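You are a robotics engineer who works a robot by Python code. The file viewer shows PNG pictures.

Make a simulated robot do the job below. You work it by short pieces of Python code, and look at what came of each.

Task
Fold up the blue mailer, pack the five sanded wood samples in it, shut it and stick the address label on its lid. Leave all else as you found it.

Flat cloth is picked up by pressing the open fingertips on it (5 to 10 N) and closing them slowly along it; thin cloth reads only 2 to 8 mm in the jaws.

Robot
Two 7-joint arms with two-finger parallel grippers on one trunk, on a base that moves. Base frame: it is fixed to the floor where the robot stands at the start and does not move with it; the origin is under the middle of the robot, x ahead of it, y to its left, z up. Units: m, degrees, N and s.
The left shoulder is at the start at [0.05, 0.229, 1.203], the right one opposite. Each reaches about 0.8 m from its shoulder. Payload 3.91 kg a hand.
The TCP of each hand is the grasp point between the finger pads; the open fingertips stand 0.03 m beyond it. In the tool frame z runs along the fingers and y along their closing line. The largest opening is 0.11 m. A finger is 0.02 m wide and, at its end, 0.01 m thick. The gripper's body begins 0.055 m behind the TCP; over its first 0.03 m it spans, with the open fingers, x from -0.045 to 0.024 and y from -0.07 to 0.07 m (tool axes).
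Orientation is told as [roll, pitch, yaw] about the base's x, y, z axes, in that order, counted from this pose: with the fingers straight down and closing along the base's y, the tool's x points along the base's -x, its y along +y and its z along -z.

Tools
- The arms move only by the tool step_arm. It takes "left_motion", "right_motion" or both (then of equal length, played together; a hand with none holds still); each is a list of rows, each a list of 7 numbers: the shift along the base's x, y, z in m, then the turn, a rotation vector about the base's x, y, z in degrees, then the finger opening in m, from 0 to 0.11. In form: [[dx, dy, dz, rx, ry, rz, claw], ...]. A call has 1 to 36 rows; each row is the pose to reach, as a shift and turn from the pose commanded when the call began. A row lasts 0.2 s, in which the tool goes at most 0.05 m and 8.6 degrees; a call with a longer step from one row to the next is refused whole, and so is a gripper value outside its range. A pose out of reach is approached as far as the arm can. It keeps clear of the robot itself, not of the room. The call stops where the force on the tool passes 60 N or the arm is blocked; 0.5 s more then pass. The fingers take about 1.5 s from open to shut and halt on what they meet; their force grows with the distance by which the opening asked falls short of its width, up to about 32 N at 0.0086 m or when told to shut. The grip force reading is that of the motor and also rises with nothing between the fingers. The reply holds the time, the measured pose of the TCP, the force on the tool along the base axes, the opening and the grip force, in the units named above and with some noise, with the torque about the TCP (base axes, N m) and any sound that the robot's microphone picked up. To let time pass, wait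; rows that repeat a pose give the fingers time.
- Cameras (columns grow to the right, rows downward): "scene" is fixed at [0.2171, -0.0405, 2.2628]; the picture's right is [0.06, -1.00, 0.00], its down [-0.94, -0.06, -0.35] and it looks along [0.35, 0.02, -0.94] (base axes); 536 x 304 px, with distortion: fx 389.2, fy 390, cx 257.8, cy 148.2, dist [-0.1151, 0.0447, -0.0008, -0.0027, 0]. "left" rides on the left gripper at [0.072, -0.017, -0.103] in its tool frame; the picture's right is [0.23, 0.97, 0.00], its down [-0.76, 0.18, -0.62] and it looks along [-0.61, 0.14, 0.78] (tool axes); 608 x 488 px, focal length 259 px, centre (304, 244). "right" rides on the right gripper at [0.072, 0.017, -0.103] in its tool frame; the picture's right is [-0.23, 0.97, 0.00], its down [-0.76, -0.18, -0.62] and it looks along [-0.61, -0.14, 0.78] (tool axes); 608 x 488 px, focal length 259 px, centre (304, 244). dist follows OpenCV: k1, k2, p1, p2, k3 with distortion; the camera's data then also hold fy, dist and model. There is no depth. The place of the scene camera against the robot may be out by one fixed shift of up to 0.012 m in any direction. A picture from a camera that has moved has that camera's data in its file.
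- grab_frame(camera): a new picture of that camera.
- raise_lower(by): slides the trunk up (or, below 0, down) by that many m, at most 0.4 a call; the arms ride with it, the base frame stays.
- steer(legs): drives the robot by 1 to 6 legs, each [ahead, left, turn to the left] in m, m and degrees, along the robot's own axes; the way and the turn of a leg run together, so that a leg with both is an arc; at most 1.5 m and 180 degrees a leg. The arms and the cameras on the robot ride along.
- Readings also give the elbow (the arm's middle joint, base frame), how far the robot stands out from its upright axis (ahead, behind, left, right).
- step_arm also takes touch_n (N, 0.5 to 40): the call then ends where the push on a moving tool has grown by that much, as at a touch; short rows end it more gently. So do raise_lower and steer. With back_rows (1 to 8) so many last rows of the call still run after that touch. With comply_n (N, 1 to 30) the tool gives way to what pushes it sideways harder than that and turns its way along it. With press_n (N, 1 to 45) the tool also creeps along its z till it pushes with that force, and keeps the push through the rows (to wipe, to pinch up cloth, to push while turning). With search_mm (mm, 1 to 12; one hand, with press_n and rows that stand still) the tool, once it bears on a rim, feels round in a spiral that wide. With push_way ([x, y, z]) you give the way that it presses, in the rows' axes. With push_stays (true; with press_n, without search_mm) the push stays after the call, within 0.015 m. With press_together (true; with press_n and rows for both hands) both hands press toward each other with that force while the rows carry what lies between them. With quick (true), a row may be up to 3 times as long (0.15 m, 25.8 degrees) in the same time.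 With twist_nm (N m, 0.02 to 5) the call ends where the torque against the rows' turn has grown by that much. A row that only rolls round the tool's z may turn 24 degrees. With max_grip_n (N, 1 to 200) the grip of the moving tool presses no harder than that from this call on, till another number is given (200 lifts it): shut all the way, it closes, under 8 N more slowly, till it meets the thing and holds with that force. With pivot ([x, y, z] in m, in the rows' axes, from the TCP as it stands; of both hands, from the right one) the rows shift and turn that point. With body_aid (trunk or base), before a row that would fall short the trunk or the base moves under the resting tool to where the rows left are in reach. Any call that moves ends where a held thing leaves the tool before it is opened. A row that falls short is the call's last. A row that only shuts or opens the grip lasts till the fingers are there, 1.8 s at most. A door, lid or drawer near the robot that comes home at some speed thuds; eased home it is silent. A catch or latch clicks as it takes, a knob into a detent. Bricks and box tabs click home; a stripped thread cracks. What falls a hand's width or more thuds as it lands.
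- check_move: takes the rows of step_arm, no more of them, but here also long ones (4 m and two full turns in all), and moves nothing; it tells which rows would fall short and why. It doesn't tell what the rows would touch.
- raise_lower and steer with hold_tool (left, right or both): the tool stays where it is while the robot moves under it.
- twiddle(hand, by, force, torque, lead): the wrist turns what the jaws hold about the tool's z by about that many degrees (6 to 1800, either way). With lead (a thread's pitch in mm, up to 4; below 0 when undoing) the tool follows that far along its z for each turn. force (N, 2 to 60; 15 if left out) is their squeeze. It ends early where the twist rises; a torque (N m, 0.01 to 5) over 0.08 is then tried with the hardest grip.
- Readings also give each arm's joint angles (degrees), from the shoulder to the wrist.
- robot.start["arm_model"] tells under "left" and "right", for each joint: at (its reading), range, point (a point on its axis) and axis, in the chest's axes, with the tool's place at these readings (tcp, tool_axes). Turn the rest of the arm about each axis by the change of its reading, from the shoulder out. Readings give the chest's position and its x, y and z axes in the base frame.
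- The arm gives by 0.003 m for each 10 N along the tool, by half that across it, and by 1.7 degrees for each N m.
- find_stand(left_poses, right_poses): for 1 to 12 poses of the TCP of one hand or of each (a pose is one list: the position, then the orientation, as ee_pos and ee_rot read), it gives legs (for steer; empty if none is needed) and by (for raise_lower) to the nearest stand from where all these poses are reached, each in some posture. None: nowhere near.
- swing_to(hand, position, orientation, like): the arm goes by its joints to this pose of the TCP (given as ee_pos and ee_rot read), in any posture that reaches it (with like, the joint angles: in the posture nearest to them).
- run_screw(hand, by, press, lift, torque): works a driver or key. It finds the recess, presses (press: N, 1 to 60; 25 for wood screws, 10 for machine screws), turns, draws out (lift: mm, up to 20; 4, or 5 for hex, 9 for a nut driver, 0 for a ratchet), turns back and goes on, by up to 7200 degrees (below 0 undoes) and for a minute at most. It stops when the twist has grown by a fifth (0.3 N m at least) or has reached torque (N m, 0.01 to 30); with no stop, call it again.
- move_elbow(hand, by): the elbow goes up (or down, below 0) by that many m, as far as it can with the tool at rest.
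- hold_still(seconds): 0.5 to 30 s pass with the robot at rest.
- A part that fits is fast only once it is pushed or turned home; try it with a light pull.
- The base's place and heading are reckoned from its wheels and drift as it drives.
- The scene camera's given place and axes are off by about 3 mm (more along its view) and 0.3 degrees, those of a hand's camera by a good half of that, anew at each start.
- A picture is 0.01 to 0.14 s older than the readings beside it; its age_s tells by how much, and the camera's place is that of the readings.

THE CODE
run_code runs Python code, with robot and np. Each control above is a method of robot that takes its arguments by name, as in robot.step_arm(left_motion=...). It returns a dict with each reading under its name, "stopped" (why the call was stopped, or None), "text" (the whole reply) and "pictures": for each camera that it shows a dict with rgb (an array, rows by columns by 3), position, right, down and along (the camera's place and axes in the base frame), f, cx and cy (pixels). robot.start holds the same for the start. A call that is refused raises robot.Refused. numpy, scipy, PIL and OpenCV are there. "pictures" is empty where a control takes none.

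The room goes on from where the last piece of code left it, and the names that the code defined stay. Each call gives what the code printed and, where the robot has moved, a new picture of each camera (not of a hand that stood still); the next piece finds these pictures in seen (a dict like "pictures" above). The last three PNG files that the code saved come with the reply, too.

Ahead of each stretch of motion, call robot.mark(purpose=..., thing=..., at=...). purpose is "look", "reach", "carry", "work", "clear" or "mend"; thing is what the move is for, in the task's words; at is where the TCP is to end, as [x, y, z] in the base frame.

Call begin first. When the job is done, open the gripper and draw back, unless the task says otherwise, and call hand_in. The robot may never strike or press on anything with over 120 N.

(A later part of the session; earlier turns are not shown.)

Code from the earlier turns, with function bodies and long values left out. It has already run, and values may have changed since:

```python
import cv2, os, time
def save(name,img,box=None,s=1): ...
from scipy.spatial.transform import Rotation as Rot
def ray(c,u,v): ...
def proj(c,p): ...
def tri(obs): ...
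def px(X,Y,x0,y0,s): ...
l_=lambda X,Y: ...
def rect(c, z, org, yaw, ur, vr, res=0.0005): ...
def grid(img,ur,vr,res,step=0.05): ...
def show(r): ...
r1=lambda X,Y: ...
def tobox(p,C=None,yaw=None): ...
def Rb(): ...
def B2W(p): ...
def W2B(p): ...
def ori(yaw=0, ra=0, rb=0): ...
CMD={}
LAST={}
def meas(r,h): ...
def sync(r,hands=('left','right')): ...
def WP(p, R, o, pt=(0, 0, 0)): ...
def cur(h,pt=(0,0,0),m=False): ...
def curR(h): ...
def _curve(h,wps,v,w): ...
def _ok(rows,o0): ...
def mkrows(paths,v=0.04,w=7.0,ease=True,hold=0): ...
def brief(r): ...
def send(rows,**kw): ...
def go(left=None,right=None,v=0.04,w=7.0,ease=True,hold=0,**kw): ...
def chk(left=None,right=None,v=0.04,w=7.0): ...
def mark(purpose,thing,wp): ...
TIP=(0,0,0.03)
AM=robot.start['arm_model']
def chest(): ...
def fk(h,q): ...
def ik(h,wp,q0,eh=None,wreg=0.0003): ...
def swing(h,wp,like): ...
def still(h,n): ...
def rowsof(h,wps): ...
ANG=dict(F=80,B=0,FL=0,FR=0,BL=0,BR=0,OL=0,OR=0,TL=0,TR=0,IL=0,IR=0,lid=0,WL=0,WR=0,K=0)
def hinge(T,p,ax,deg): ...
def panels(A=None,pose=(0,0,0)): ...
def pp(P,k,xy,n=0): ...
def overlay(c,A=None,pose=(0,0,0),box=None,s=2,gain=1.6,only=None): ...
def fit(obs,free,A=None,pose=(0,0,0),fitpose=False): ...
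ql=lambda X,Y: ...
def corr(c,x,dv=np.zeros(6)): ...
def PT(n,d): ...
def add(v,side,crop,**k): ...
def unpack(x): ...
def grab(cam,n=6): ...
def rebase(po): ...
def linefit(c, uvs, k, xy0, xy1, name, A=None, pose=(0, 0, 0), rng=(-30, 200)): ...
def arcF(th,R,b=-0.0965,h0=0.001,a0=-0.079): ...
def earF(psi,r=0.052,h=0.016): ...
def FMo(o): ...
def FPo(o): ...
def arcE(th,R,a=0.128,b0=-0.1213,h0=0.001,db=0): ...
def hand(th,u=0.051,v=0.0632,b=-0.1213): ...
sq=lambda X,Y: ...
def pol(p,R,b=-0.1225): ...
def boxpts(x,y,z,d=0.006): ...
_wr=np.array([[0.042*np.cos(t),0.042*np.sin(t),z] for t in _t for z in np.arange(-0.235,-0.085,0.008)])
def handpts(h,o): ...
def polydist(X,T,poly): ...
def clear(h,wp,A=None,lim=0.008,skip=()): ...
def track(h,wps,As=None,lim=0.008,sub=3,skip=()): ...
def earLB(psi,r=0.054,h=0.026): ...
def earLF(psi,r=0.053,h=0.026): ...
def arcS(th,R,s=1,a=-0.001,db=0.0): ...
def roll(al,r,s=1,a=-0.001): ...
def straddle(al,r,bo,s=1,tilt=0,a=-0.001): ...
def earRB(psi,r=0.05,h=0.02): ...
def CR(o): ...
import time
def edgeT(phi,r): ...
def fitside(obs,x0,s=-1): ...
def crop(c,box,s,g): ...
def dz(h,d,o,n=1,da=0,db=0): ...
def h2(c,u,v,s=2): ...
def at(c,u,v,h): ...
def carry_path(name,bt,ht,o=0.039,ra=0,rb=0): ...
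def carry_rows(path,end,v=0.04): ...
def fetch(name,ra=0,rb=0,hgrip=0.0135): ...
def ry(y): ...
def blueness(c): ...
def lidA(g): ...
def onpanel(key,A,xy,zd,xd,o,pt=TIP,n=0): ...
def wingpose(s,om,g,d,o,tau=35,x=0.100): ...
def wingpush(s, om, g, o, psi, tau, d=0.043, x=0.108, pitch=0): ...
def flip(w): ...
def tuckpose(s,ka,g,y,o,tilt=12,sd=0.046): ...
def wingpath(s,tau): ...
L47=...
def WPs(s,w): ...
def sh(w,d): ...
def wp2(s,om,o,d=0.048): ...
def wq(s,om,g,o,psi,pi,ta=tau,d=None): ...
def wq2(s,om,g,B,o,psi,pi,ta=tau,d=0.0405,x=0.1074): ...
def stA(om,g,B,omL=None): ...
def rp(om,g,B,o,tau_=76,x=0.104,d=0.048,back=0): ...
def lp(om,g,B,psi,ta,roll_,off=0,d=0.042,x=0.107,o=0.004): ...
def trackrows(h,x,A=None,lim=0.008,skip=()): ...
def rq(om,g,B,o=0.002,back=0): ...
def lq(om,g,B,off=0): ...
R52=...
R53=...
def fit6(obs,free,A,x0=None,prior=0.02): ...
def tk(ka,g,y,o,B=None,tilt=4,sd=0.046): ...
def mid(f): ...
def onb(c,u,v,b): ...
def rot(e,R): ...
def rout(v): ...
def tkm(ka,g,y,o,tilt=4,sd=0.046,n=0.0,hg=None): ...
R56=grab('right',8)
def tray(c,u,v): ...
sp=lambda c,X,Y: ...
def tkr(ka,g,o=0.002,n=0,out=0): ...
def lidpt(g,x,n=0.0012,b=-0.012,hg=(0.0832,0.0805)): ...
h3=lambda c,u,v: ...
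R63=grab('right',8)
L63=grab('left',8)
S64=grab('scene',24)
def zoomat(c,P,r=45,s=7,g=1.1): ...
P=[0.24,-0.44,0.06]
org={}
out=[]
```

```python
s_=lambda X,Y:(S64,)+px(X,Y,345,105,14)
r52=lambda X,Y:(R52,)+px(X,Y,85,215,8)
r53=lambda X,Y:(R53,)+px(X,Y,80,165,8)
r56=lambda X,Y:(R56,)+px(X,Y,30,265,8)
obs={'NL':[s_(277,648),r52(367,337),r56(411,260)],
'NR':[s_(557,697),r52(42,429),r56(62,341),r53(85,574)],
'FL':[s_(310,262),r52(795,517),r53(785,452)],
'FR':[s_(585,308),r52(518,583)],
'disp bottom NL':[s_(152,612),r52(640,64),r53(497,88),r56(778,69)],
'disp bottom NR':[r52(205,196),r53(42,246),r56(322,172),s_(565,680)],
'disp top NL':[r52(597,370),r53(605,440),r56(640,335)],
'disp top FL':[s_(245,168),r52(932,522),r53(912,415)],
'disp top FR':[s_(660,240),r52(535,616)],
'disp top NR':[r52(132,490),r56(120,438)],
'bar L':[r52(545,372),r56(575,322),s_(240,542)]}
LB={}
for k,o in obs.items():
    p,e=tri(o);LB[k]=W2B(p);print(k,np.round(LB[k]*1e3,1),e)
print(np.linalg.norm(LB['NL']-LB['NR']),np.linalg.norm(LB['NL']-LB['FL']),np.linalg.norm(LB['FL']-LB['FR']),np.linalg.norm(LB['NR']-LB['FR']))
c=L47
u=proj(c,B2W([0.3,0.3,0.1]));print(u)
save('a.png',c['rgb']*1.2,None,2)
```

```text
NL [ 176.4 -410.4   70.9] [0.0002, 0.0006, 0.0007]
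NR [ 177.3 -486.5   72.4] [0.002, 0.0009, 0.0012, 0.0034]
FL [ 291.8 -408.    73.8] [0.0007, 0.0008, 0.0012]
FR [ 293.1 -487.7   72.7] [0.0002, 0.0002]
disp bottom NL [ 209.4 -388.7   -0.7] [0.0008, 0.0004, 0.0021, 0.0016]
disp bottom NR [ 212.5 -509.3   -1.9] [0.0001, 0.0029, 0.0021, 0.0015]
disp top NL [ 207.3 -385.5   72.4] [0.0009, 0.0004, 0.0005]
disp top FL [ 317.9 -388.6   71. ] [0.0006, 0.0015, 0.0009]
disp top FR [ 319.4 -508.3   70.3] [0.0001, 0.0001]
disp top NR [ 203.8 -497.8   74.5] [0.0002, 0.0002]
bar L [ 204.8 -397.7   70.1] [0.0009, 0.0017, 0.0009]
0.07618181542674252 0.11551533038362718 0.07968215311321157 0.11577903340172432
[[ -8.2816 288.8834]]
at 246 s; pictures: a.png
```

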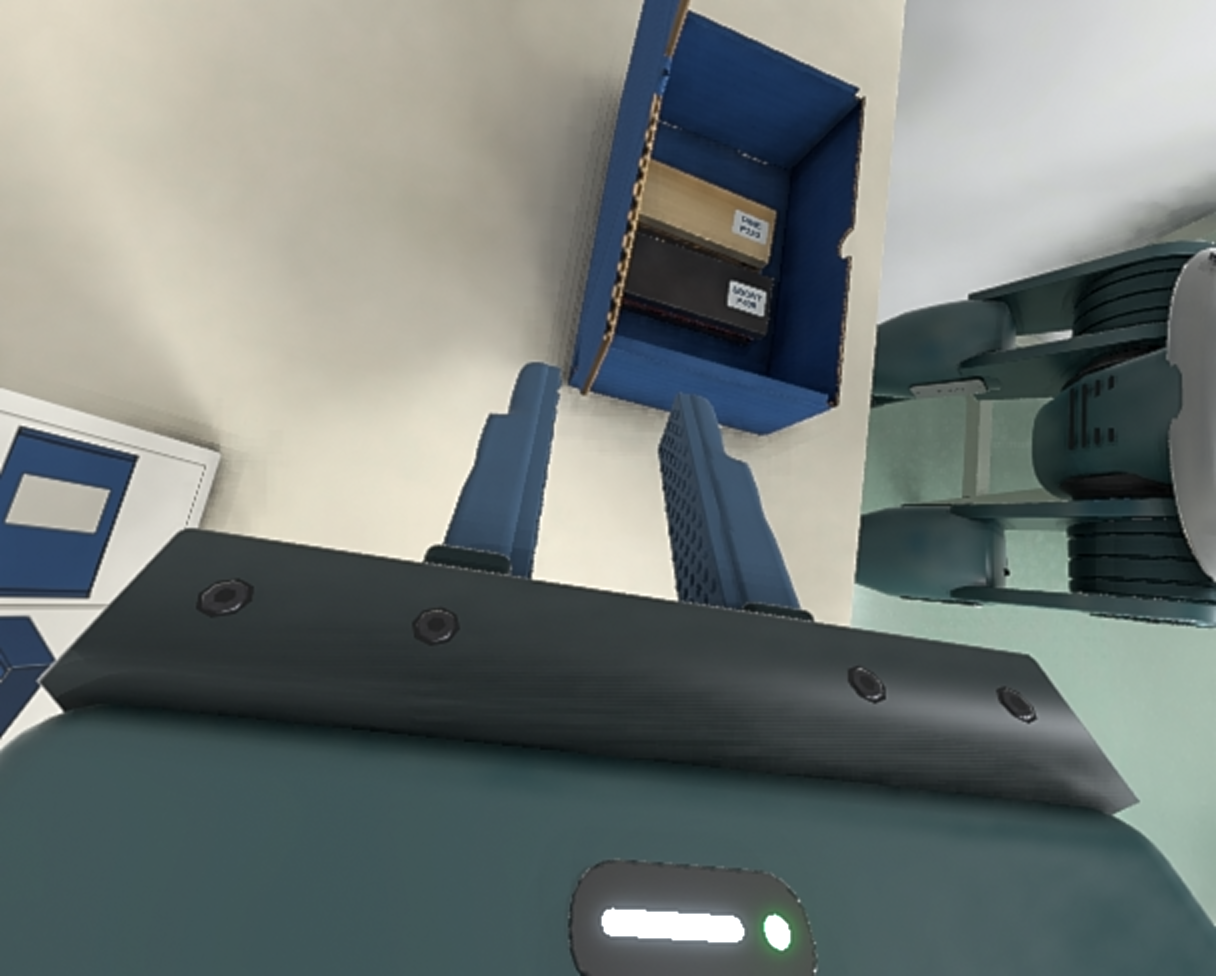

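```python
save('a.png',crop(S64,(100,15,220,110),9,1.2))
Pc=B2W([0.30,0.33,0.09])
for n in sorted(k for k in globals() if k[0] in 'LR' and k[1:].rstrip('abc').isdigit()):
    c=globals()[n]
    if not isinstance(c,dict): continue
    z=(Pc-c['position'])@c['along'];uv=proj(c,Pc)[0]
    if z>0.05 and 0<uv[0]<608 and 0<uv[1]<330: print(n,np.round(uv),'d=%.2f'%np.linalg.norm(Pc-c['position']),np.round(W2B(c['position']),2))
import os;print([f for f in os.listdir('.') if f.endswith('png')])
```

```text
R40 [396. 114.] d=0.74 [ 0.13 -0.34  0.35]
R45 [396. 114.] d=0.74 [ 0.13 -0.34  0.35]
R46 [396. 114.] d=0.74 [ 0.13 -0.34  0.35]
R47 [251. 219.] d=0.73 [ 0.1  -0.35  0.26]
R48 [457. 186.] d=0.65 [-0.07 -0.19  0.23]
R49 [349. 211.] d=0.66 [-0.05 -0.21  0.23]
R50 [282. 235.] d=0.69 [-0.08 -0.24  0.19]
R51 [422. 312.] d=0.67 [-0.01 -0.21  0.33]
R56 [557. 263.] d=0.57 [-0.08 -0.02  0.34]
R57 [556. 261.] d=0.58 [-0.08 -0.02  0.34]
R58 [600. 322.] d=0.54 [-0.09  0.01  0.27]
['r.png', 'l2.png', 'a.png', 'c.png', 's.png', 's2.png', 'l.png', 'r2.png', 'b.png']
at 246 s; pictures: a.png
```

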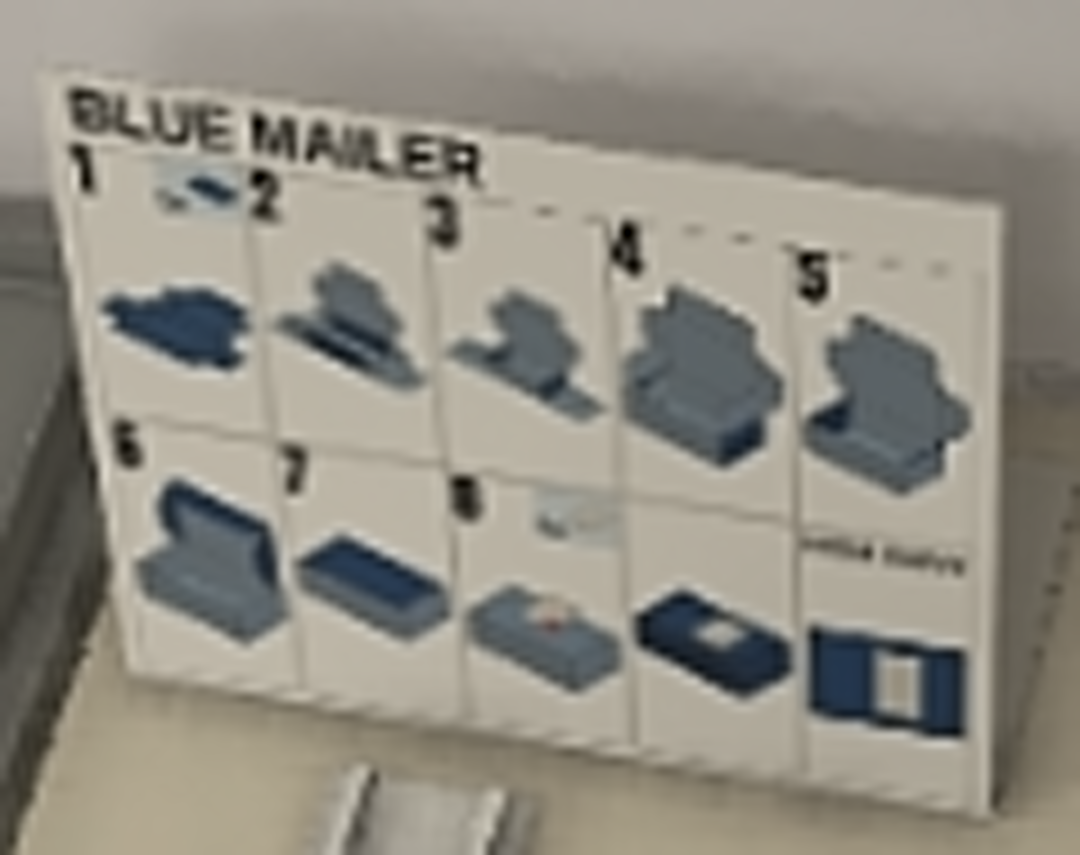

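```python
save('a.png',crop(L47,(0,190,125,320),8,1.2))
ims=[]
for n in ['R40','R47','R48','R49','R50']:
    c=globals()[n];u,v=proj(c,Pc)[0];x0=int(np.clip(u-70,0,608-140));y0=int(np.clip(v-60,0,488-120));ims.append(crop(c,(x0,y0,x0+140,y0+120),4,1.1))
save('b.png',np.vstack([np.hstack(ims[:3]),np.hstack(ims[3:]+[crop(R56,(468,210,608,330),4,1.1)])]))
save('c.png',crop(S64,(180,70,220,110),24,1.2))
```

```text
at 246 s; pictures: a.png, b.png, c.png
```

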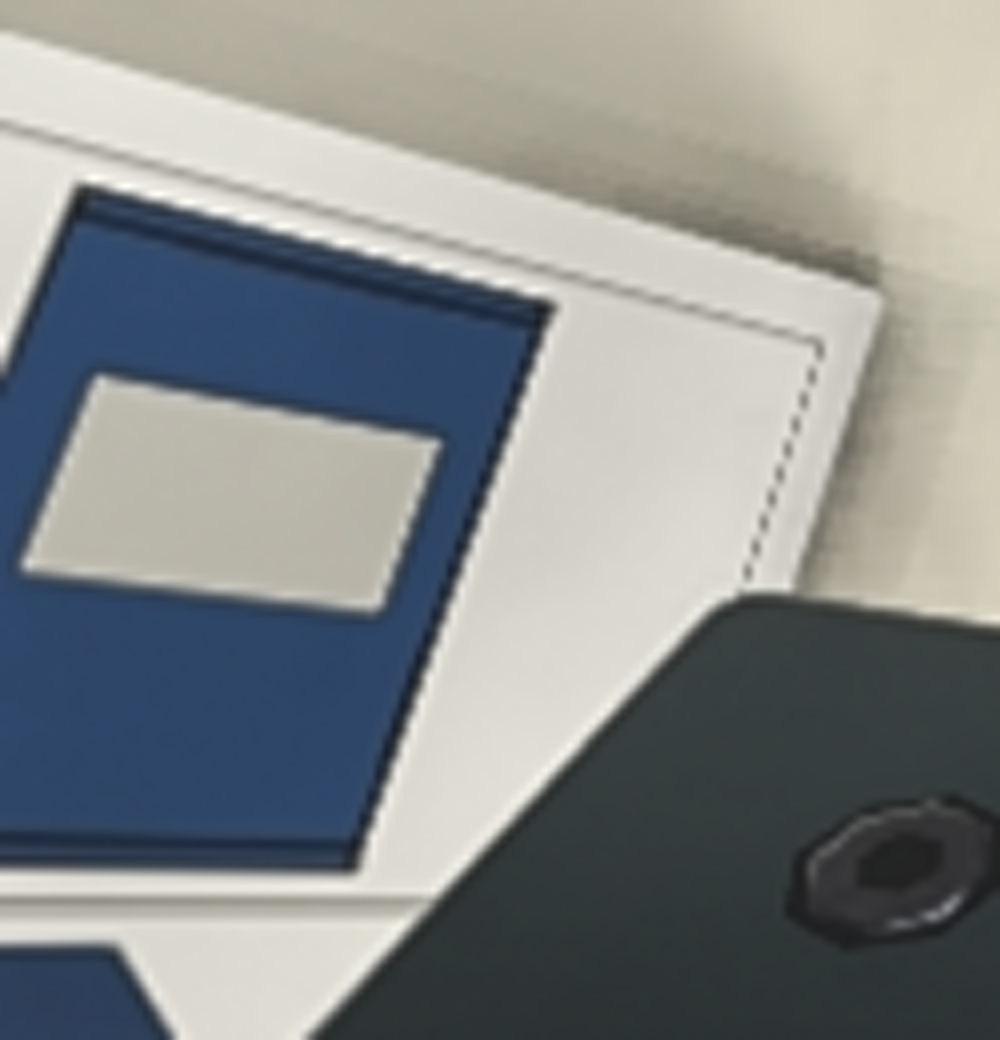

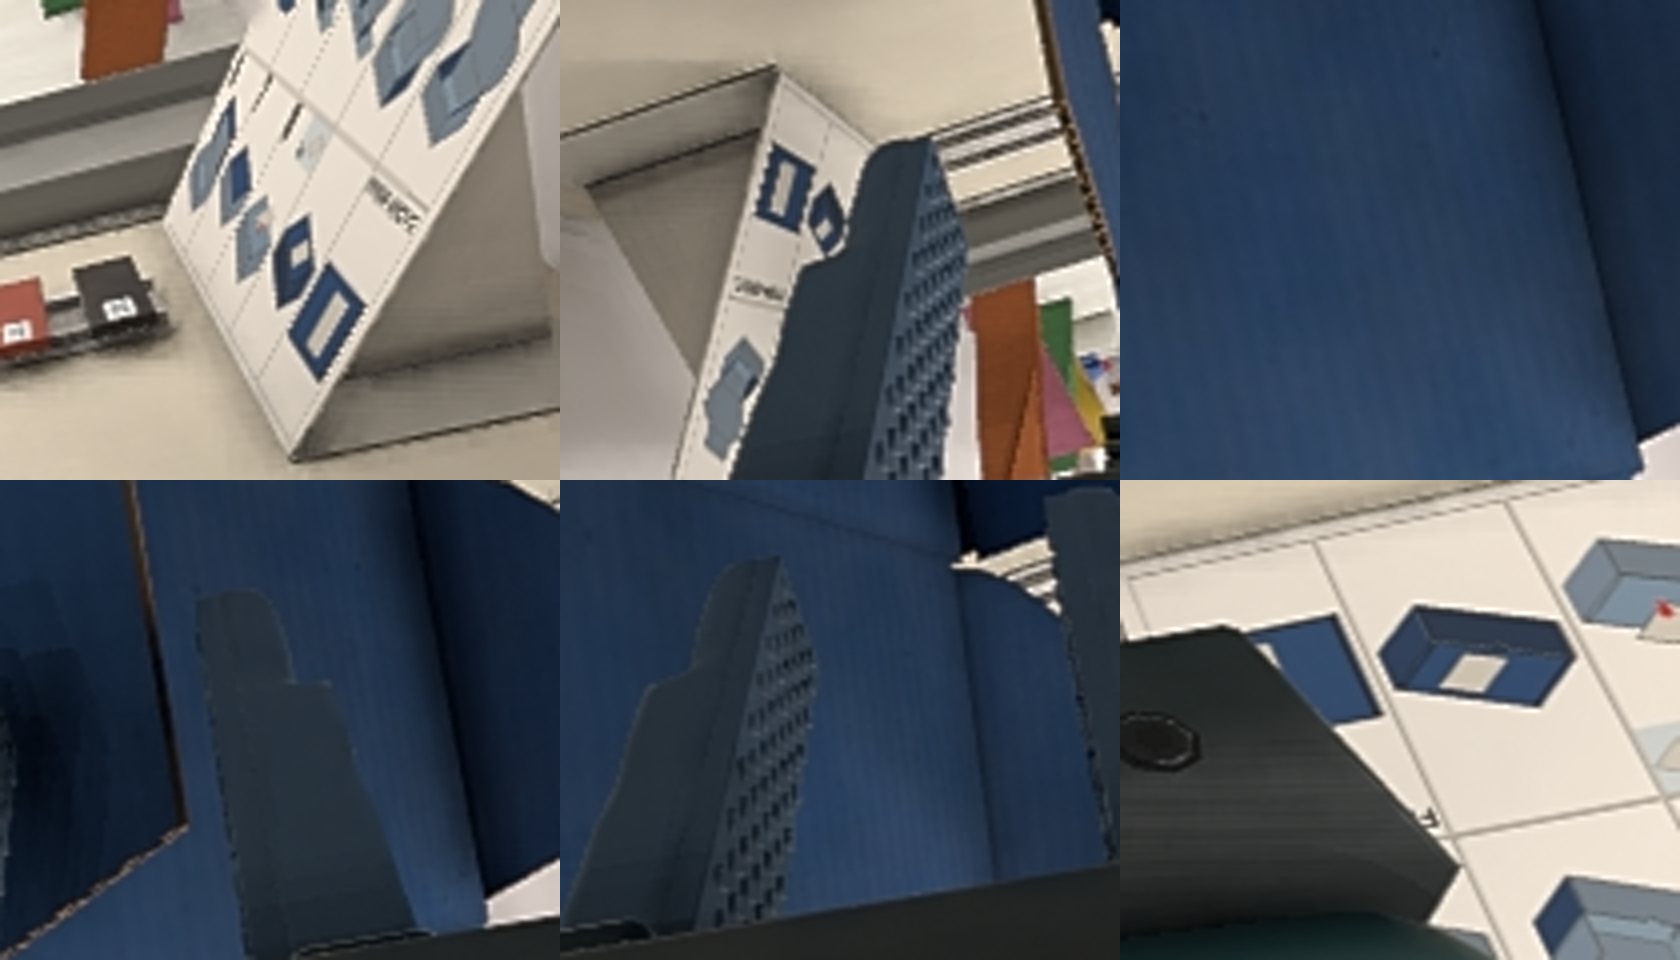

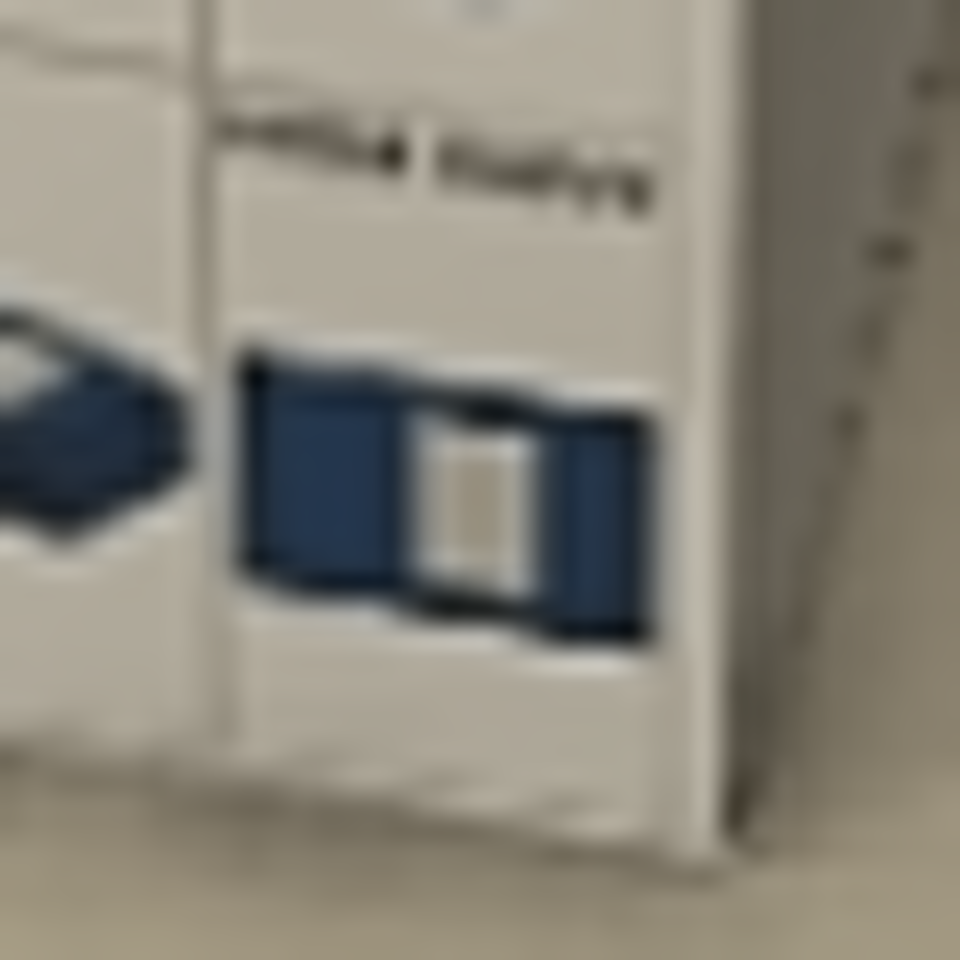

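```python
src=np.float32([(78,183),(554,305),(356,870),(-206,861)])
dst=np.float32([(0.08,-0.125),(-0.08,-0.125),(-0.08,0.125),(0.08,0.125)])
H=cv2.getPerspectiveTransform(src,dst)
q=cv2.perspectiveTransform(np.float32([[(95,375),(442,440),(382,612),(22,570)]]),H)[0]
print(np.round(q*1e3,1),q.mean(0))
print(AM['right']['range'])
```

```text
[[ 55.2 -56.3]
 [-57.1 -56.7]
 [-57.6  18.4]
 [ 53.6  18.6]] [-0.0015 -0.019 ]
[[-66.0, 170.0], [-23.0, 147.0], [-147.0, 147.0], [2.0, 144.0], [-164.0, 164.0], [-115.0, 115.0], [-172.0, 172.0]]
at 246 s; pictures: none, as the robot has not moved
```

```python
q0=np.array(LAST['r']['right_joint angles'],float)
for yaw in (90,-90):
  for pit in (10,):
    R=ori(yaw,0,-(90-pit))
    q=q0.copy()
    # follow a path
    w0=CMD['right'];w1=WP([0.197,-0.448,0.072],R,0.03,TIP)
    for t in np.linspace(0,1,13)[1:]:
        wi=[w0[0]+(w1[0]-w0[0])*t+np.array([0,0,0.08*np.sin(np.pi*t)]),Rot.from_rotvec((w1[1]*w0[1].inv()).as_rotvec()*t)*w0[1],0.03]
        q,e,ea=ik('right',wi,q)
    print(yaw,pit,'pick',np.round(q),round(e,4),round(ea,1),'elbow',np.round(W2B(fk('right',q)[2][3]),3),'wrist',np.round(W2B(fk('right',q)[2][5]),3))
    w2=WP([-0.036,-0.019,0.10],R,0.03,TIP)
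    for t in np.linspace(0,1,13)[1:]:
        wi=[w1[0]+(w2[0]-w1[0])*t+np.array([0,0,0.05*np.sin(np.pi*t)]),w1[1],0.03]
        q,e,ea=ik('right',wi,q)
    print(yaw,pit,'place',np.round(q),round(e,4),round(ea,1),'elbow',np.round(W2B(fk('right',q)[2][3]),3),'wrist',np.round(W2B(fk('right',q)[2][5]),3))
    for nm,w in (('pick',w1),('place',w2)):
        x=rowsof('right',[w]);print(nm,robot.check_move(right_motion=np.round(x,5).tolist())['text'])
# body width from own camera
c=R63;p,Rr=meas(LAST['r'],'right')
def tool_at(c,u,v,ax,val):
    o,d=ray(c,u,v);o=Rr.inv().apply(o-p);d=Rr.inv().apply(d);return o+d*(val-o[ax])/d[ax]
for uv in [(115,309),(497,247),(72,371),(551,309)]:
    print(uv,np.round(tool_at(c,*uv,2,-0.055),4),np.round(tool_at(c,*uv,0,0.024),4))
save('a.png',np.hstack([L63['rgb'],R63['rgb']])*1.2,None,1.4)
```

```text
90 10 pick [  67.   48. -138.   57.  -61.  -51.   92.] 0.0 0.0 elbow [-0.174 -0.423  0.367] wrist [-0.02  -0.448  0.11 ]
90 10 place [  52.   15. -126.  108.  -33. -111.   28.] 0.0 0.0 elbow [-0.139 -0.266  0.267] wrist [-0.253 -0.019  0.138]
pick every row is in reach
place every row is in reach
-90 10 pick [ 14.  37. -14.  57.  -6.  14. 135.] 0.0 0.0 elbow [-0.29  -0.385  0.226] wrist [-0.02  -0.448  0.11 ]
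-90 10 place [-25.   3. -39. 108. -91. -38. 172.] 0.0004 0.3 elbow [-0.487 -0.204  0.176] wrist [-0.252 -0.019  0.139]
pick every row is in reach
place right hand would fall short: row 1 (row 1: the arm would meet the robot's body; short by 0.002 m and 7.0 degrees; the last pose is in reach with the trunk moved by -0.05 m; with body_aid the robot looks for a place from which the rows are in reach)
(115, 309) [ 0.0241 -0.0512 -0.055 ] [ 0.024  -0.0514 -0.0549]
(497, 247) [ 0.0234  0.0542 -0.055 ] [ 0.024   0.0538 -0.0555]
(72, 371) [-0.0055 -0.0934 -0.055 ] [ 0.024  -0.0513 -0.0732]
(551, 309) [-0.0062  0.0753 -0.055 ] [ 0.024   0.0533 -0.0735]
at 246 s; pictures: scene, a.png
```

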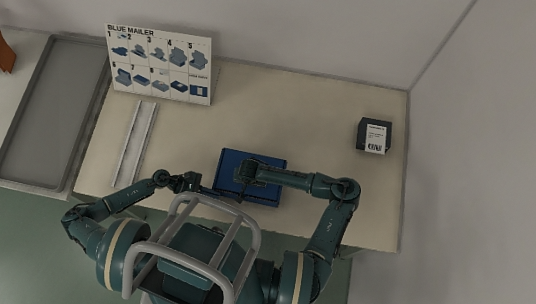

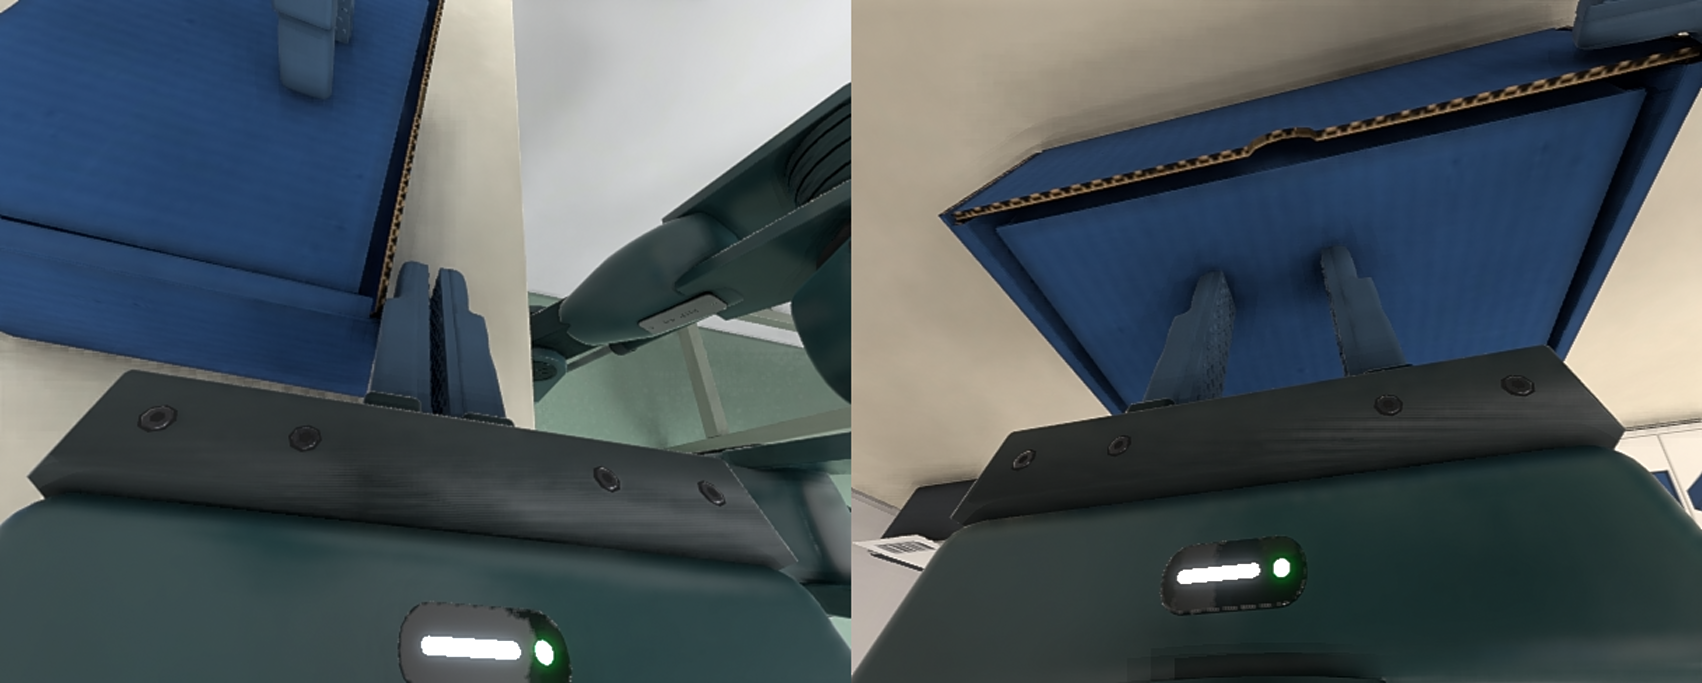

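```python
sync(LAST['r'])
pl=cur('left');pr=cur('right')
RL=Rb().inv()*CMD['left'][1];RR=Rb().inv()*CMD['right'][1]
wl=[WP(pl+[-0.012,0.004,0.003],RL,0.004),WP(pl+[-0.018,0.03,0.035],RL,0.004)]
wr=[WP(pr+[0,0,0.008],RR,0.04),WP(pr+[0,-0.008,0.04],ori(6,0,-8),0.04)]
mark('clear','blue mailer',wr[-1])
r=go(left=wl,right=wr,v=0.015,w=4)
time.sleep(1.0) if 'time' in globals() else __import__('time').sleep(1.0)
S65=grab('scene',12);R65=grab('right',6);L65=grab('left',6)
save('a.png',np.hstack([L65['rgb'],R65['rgb']])*1.25,None,1.5)
save('b.png',crop(S65,(195,130,305,220),9,1.5))
```

```text
t=247.2 stopped=None
 L tcp(box mm)=[-111.6  153.8  111.3] rpy=[ 0.4 65.4 90.2] F=[0.1 1.1 0.2] M=[ 0.01  0.03 -0.01] open=0.0035 grip=0.1 q=[ 11  58 -49 110 -61  44 -90] elb=[-0.32  0.51  0.29]
 R tcp(box mm)=[-33.8 -19.  145.1] rpy=[-1.  -7.4  6.2] F=[ 0.4  0.1 -0.1] M=[-0.02 -0.    0.03] open=0.0398 grip=0.0 q=[ 76  25 -99 110  65 -80  83] elb=[-0.09 -0.31  0.39]
  >> left joints allow a turn about the tool's z of: [90.0, -330.0]
  >> right joints allow a turn about the tool's z of: [120.0, -260.0]
at 247 s; pictures: scene, right, left, a.png, b.png
```

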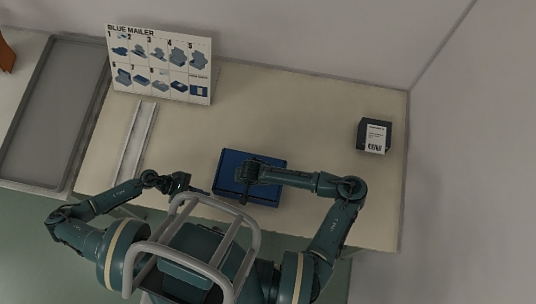

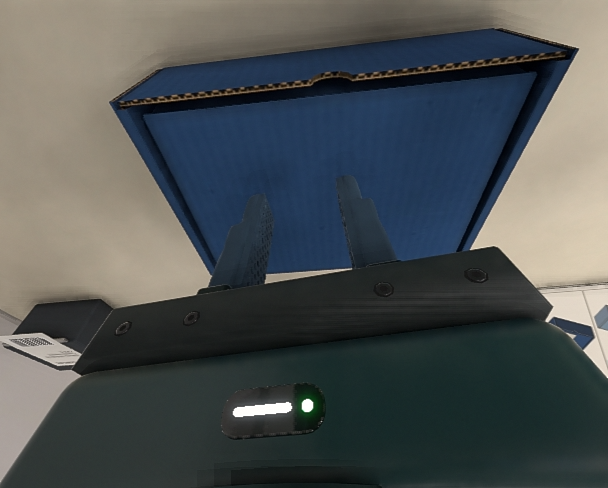

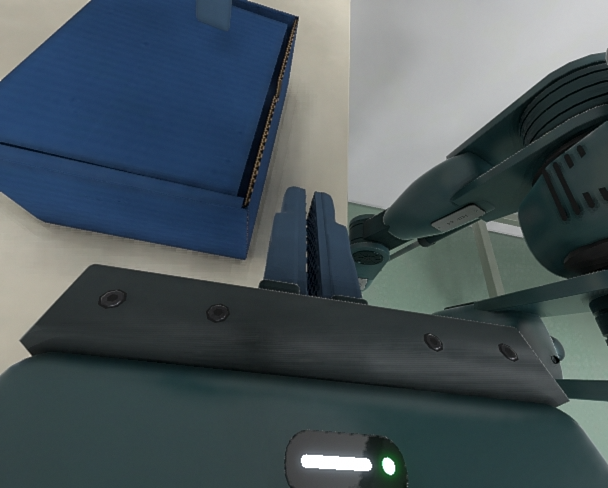

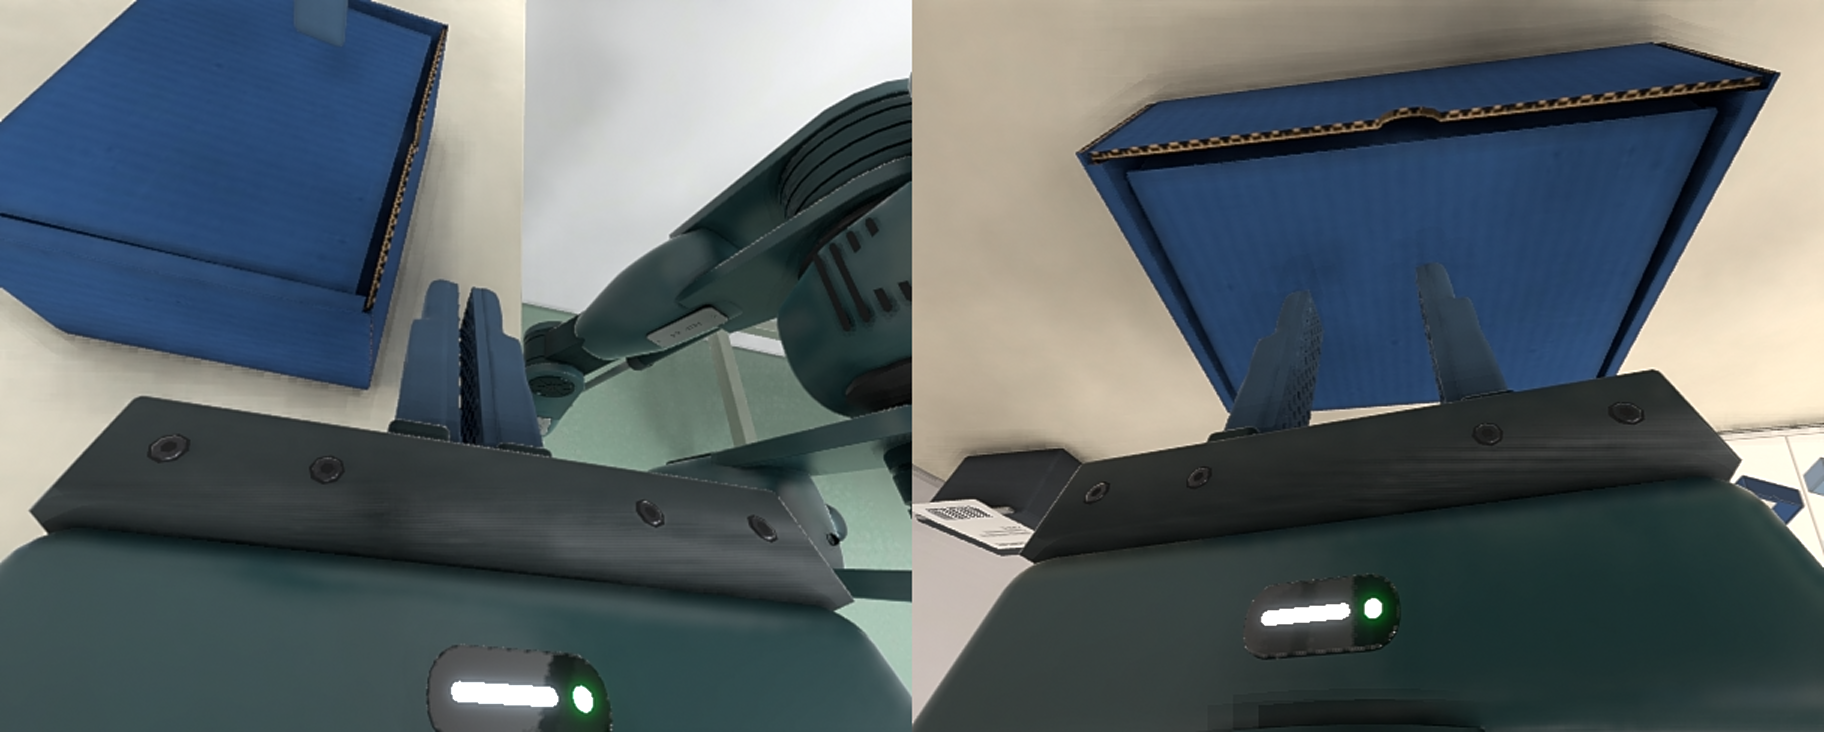

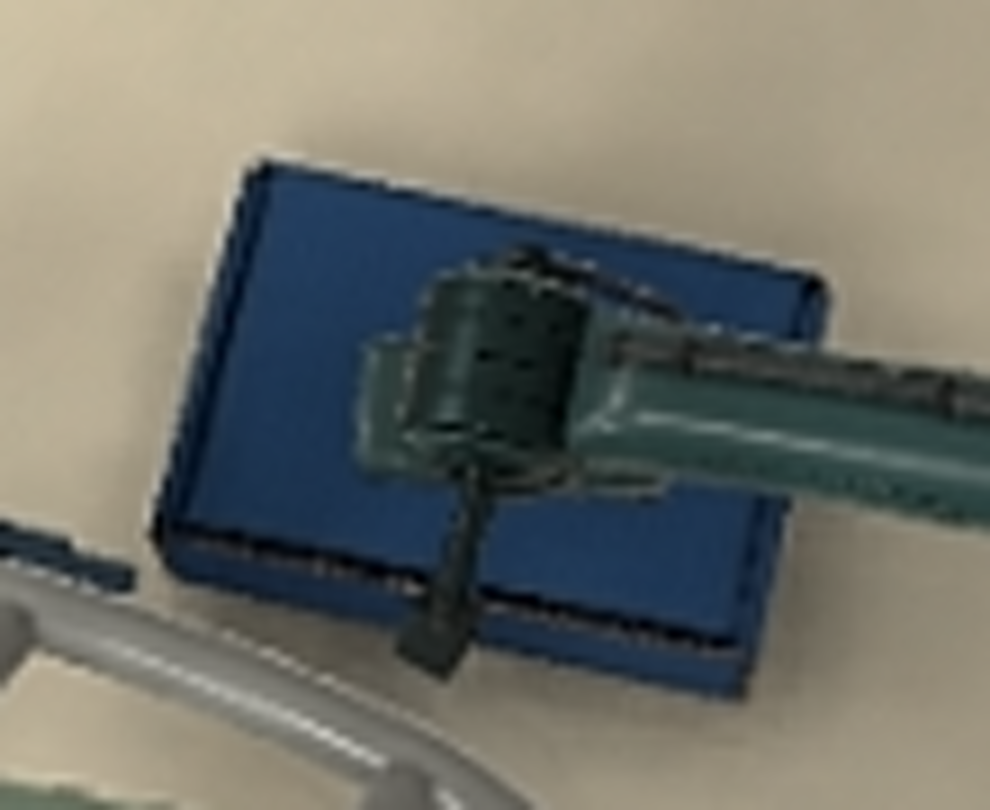

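```python
for k,XY in dict(FL=(310,262),FR=(585,308),NR=(557,697),NL=(277,648)).items(): print(k,np.round(at(*s_(*XY),0.072)*1e3,1))
print('housing',np.round(at(S65,*px(358,400,195,130,9),0.245),3),np.round(at(S65,*px(668,470,195,130,9),0.245),3))
Rs=Rb().inv()*CMD['right'][1];Rg=ori(90,0,-85)
sl=lambda A,B,t:Rot.from_rotvec((B*A.inv()).as_rotvec()*t)*A
wr=[WP([-0.015,-0.14,0.135],sl(Rs,Rg,0.28),0.036,TIP),WP([0.045,-0.32,0.13],sl(Rs,Rg,0.66),0.03,TIP),WP([0.105,-0.425,0.095],sl(Rs,Rg,0.93),0.026,TIP),WP([0.145,-0.448,0.075],Rg,0.026,TIP)]
track('right',wr)
chk(right=wr,v=0.04,w=7)
print(_wr.min(0),_wr.max(0))
```

```text
FL [ 292.5 -409.    72. ]
FR [ 293.6 -487.7   72. ]
NR [ 176.4 -488.3   72. ]
NL [ 176.  -410.3   72. ]
housing [-0.053  0.038  0.245] [-0.058 -0.076  0.245]
0 [  84   37 -114  127   42  -87   74]  
1 [  87   63 -139  122  -13  -71   56]  
2 [  77   59 -147   87  -53  -65   78]  
3 [  69   50 -146   66  -58  -66   89]  
17 rows: every row is in reach
[-0.042  -0.0418 -0.235 ] [ 0.042   0.0418 -0.091 ]
at 247 s; pictures: scene
```

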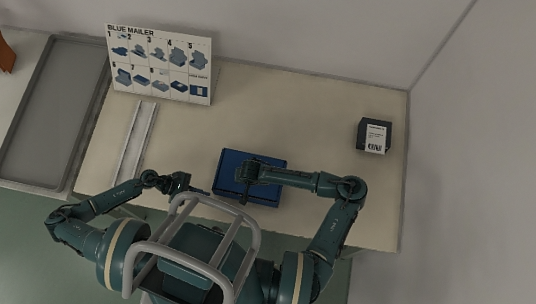

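```python
mark('reach','address label',wr[-1])
r=go(right=wr,v=0.04,w=7)
R66=grab('right',8);S66=grab('scene',12)
save('a.png',R66['rgb']*1.2,None,2)
save('b.png',crop(S66,(195,130,305,220),9,1.5))
save('c.png',crop(S66,(330,105,410,200),9,1.3))
```

```text
t=251.1 stopped=None
 L tcp(box mm)=[-111.6  153.6  111.4] rpy=[ 0.4 65.4 90.2] F=[ 0.1  0.2 -0.8] M=[-0.02  0.03  0.01] open=0.0035 grip=0.2 q=[ 11  59 -49 110 -61  43 -89] elb=[-0.32  0.51  0.29]
 R tcp(box mm)=[ 113.7 -448.8   73.8] rpy=[-85.4   0.1  89.7] F=[-0.2 -0.   0.8] M=[ 0.03 -0.04 -0.02] open=0.0262 grip=0.0 q=[  56   57 -121   66  -70  -57   84] elb=[-0.22 -0.45  0.35]
  >> right joints allow a turn about the tool's z of: [90.0, -260.0]
at 251 s; pictures: scene, right, a.png, b.png, c.png
```

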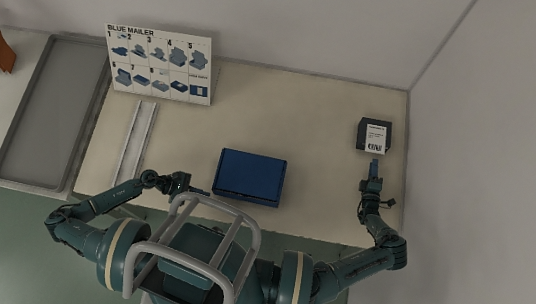

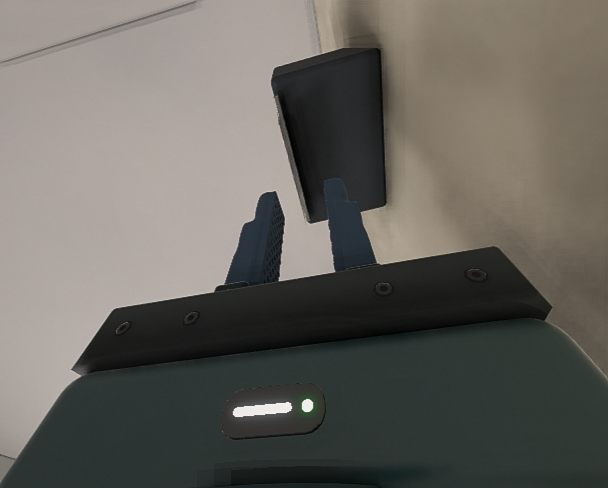

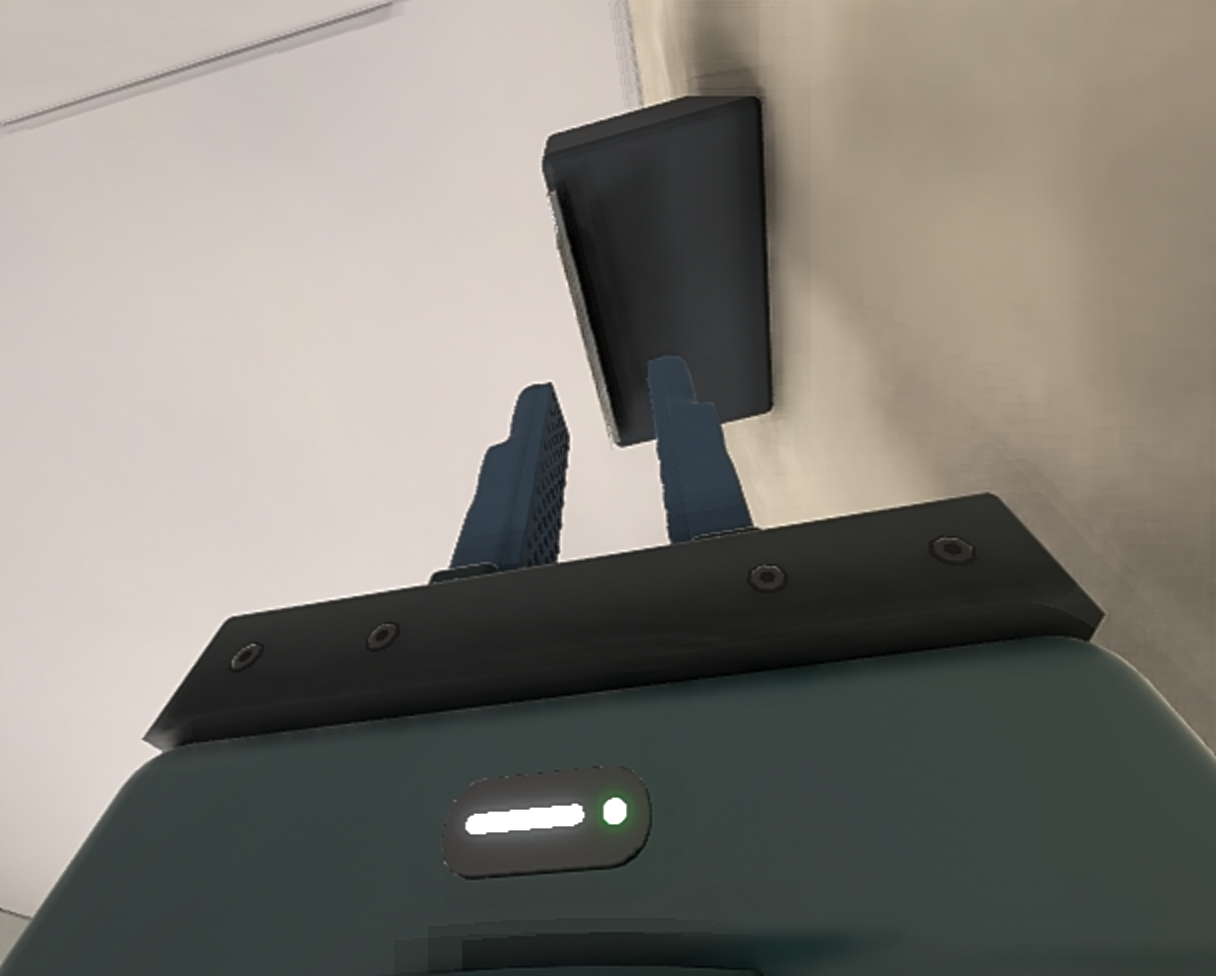

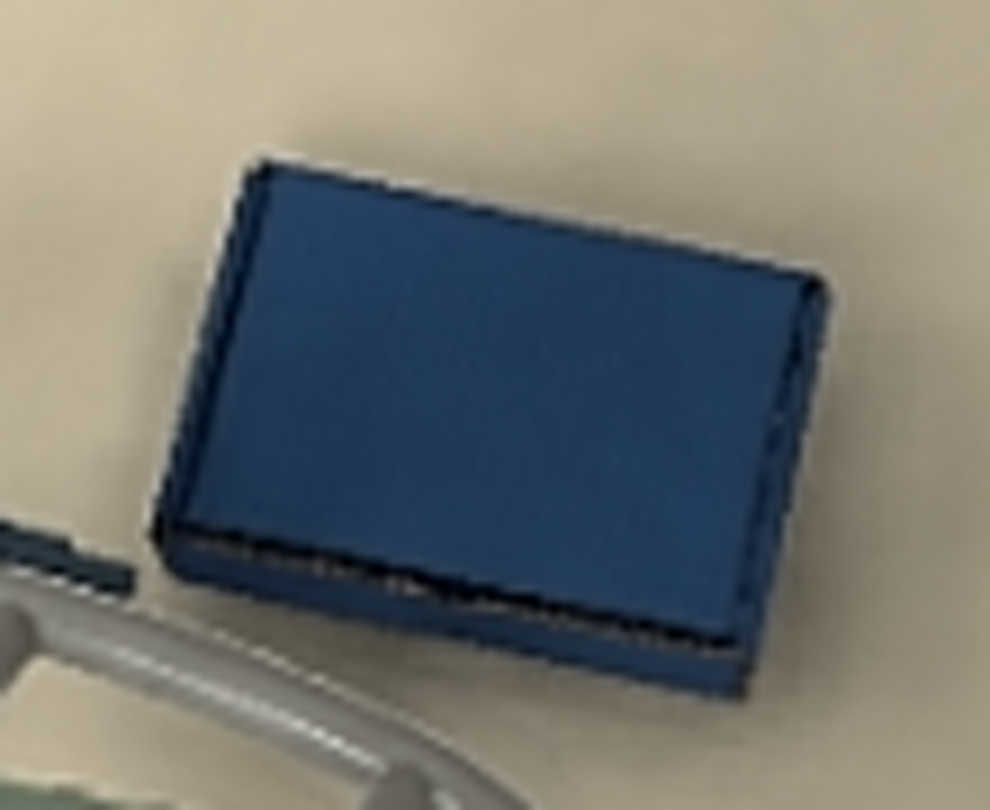

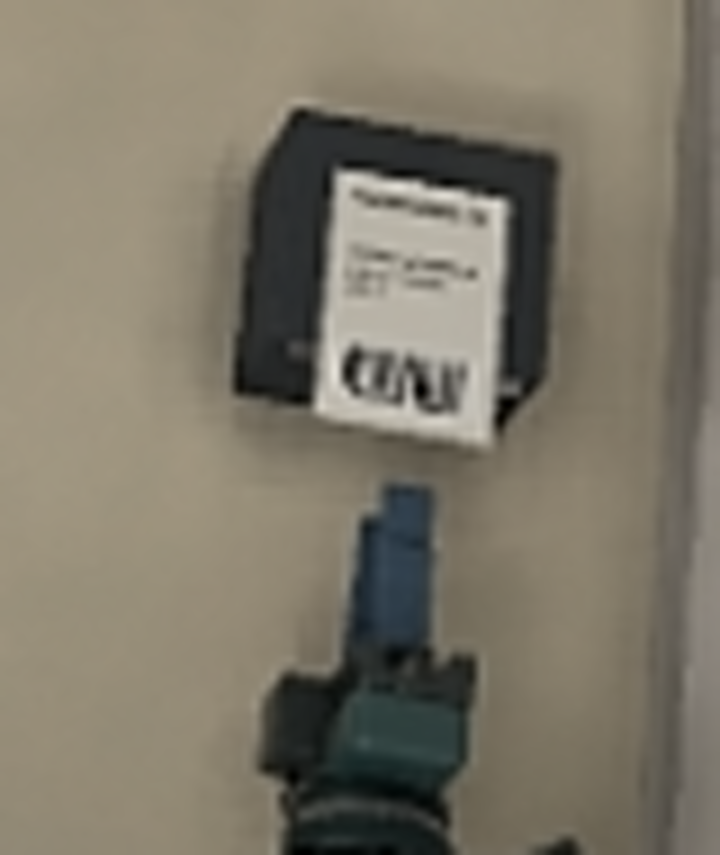

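```python
sync(LAST['r'])
print('cam',np.round(W2B(R66['position']),4),'tip',np.round(cur('right',TIP),4))
im=crop(R66,(255,60,345,240),6,1.3).astype(np.uint8).copy()
im2=im.copy()
for h,col in ((0.069,(0,255,0)),(0.072,(255,0,0)),(0.075,(0,0,255))):
    uv=(proj(R66,B2W(np.array([[0.176,-0.410,h],[0.176,-0.487,h]])))-[255,60]+.5)*6-.5
    cv2.line(im2,tuple(uv[0].astype(int).tolist()),tuple(uv[1].astype(int).tolist()),col,1,cv2.LINE_AA)
save('a.png',np.hstack([im,im2]))
ANG.update(F=90,B=87)
save('b.png',overlay(S66,None,box=(195,130,305,220),s=9,gain=1.5,only=['F','B','lid','SL','SR','OL','OR','base']))
print(list(panels().keys()),ANG)
```

```text
cam [ 0.0083 -0.5209  0.0651] tip [ 0.1436 -0.449   0.0714]
['base', 'F', 'B', 'lid', 'K', 'FL', 'BL', 'OL', 'TL', 'IL', 'WL', 'slotL1', 'slotL-1', 'FR', 'BR', 'OR', 'TR', 'IR', 'WR', 'slotR1', 'slotR-1'] {'F': 90, 'B': 87, 'FL': 90, 'FR': 90, 'BL': 90, 'BR': 90, 'OL': 90, 'OR': 90, 'TL': 90, 'TR': 90, 'IL': 90, 'IR': 90, 'lid': np.float64(94.81958049289571), 'WL': 89, 'WR': 89, 'K': 86}
at 251 s; pictures: a.png, b.png
```

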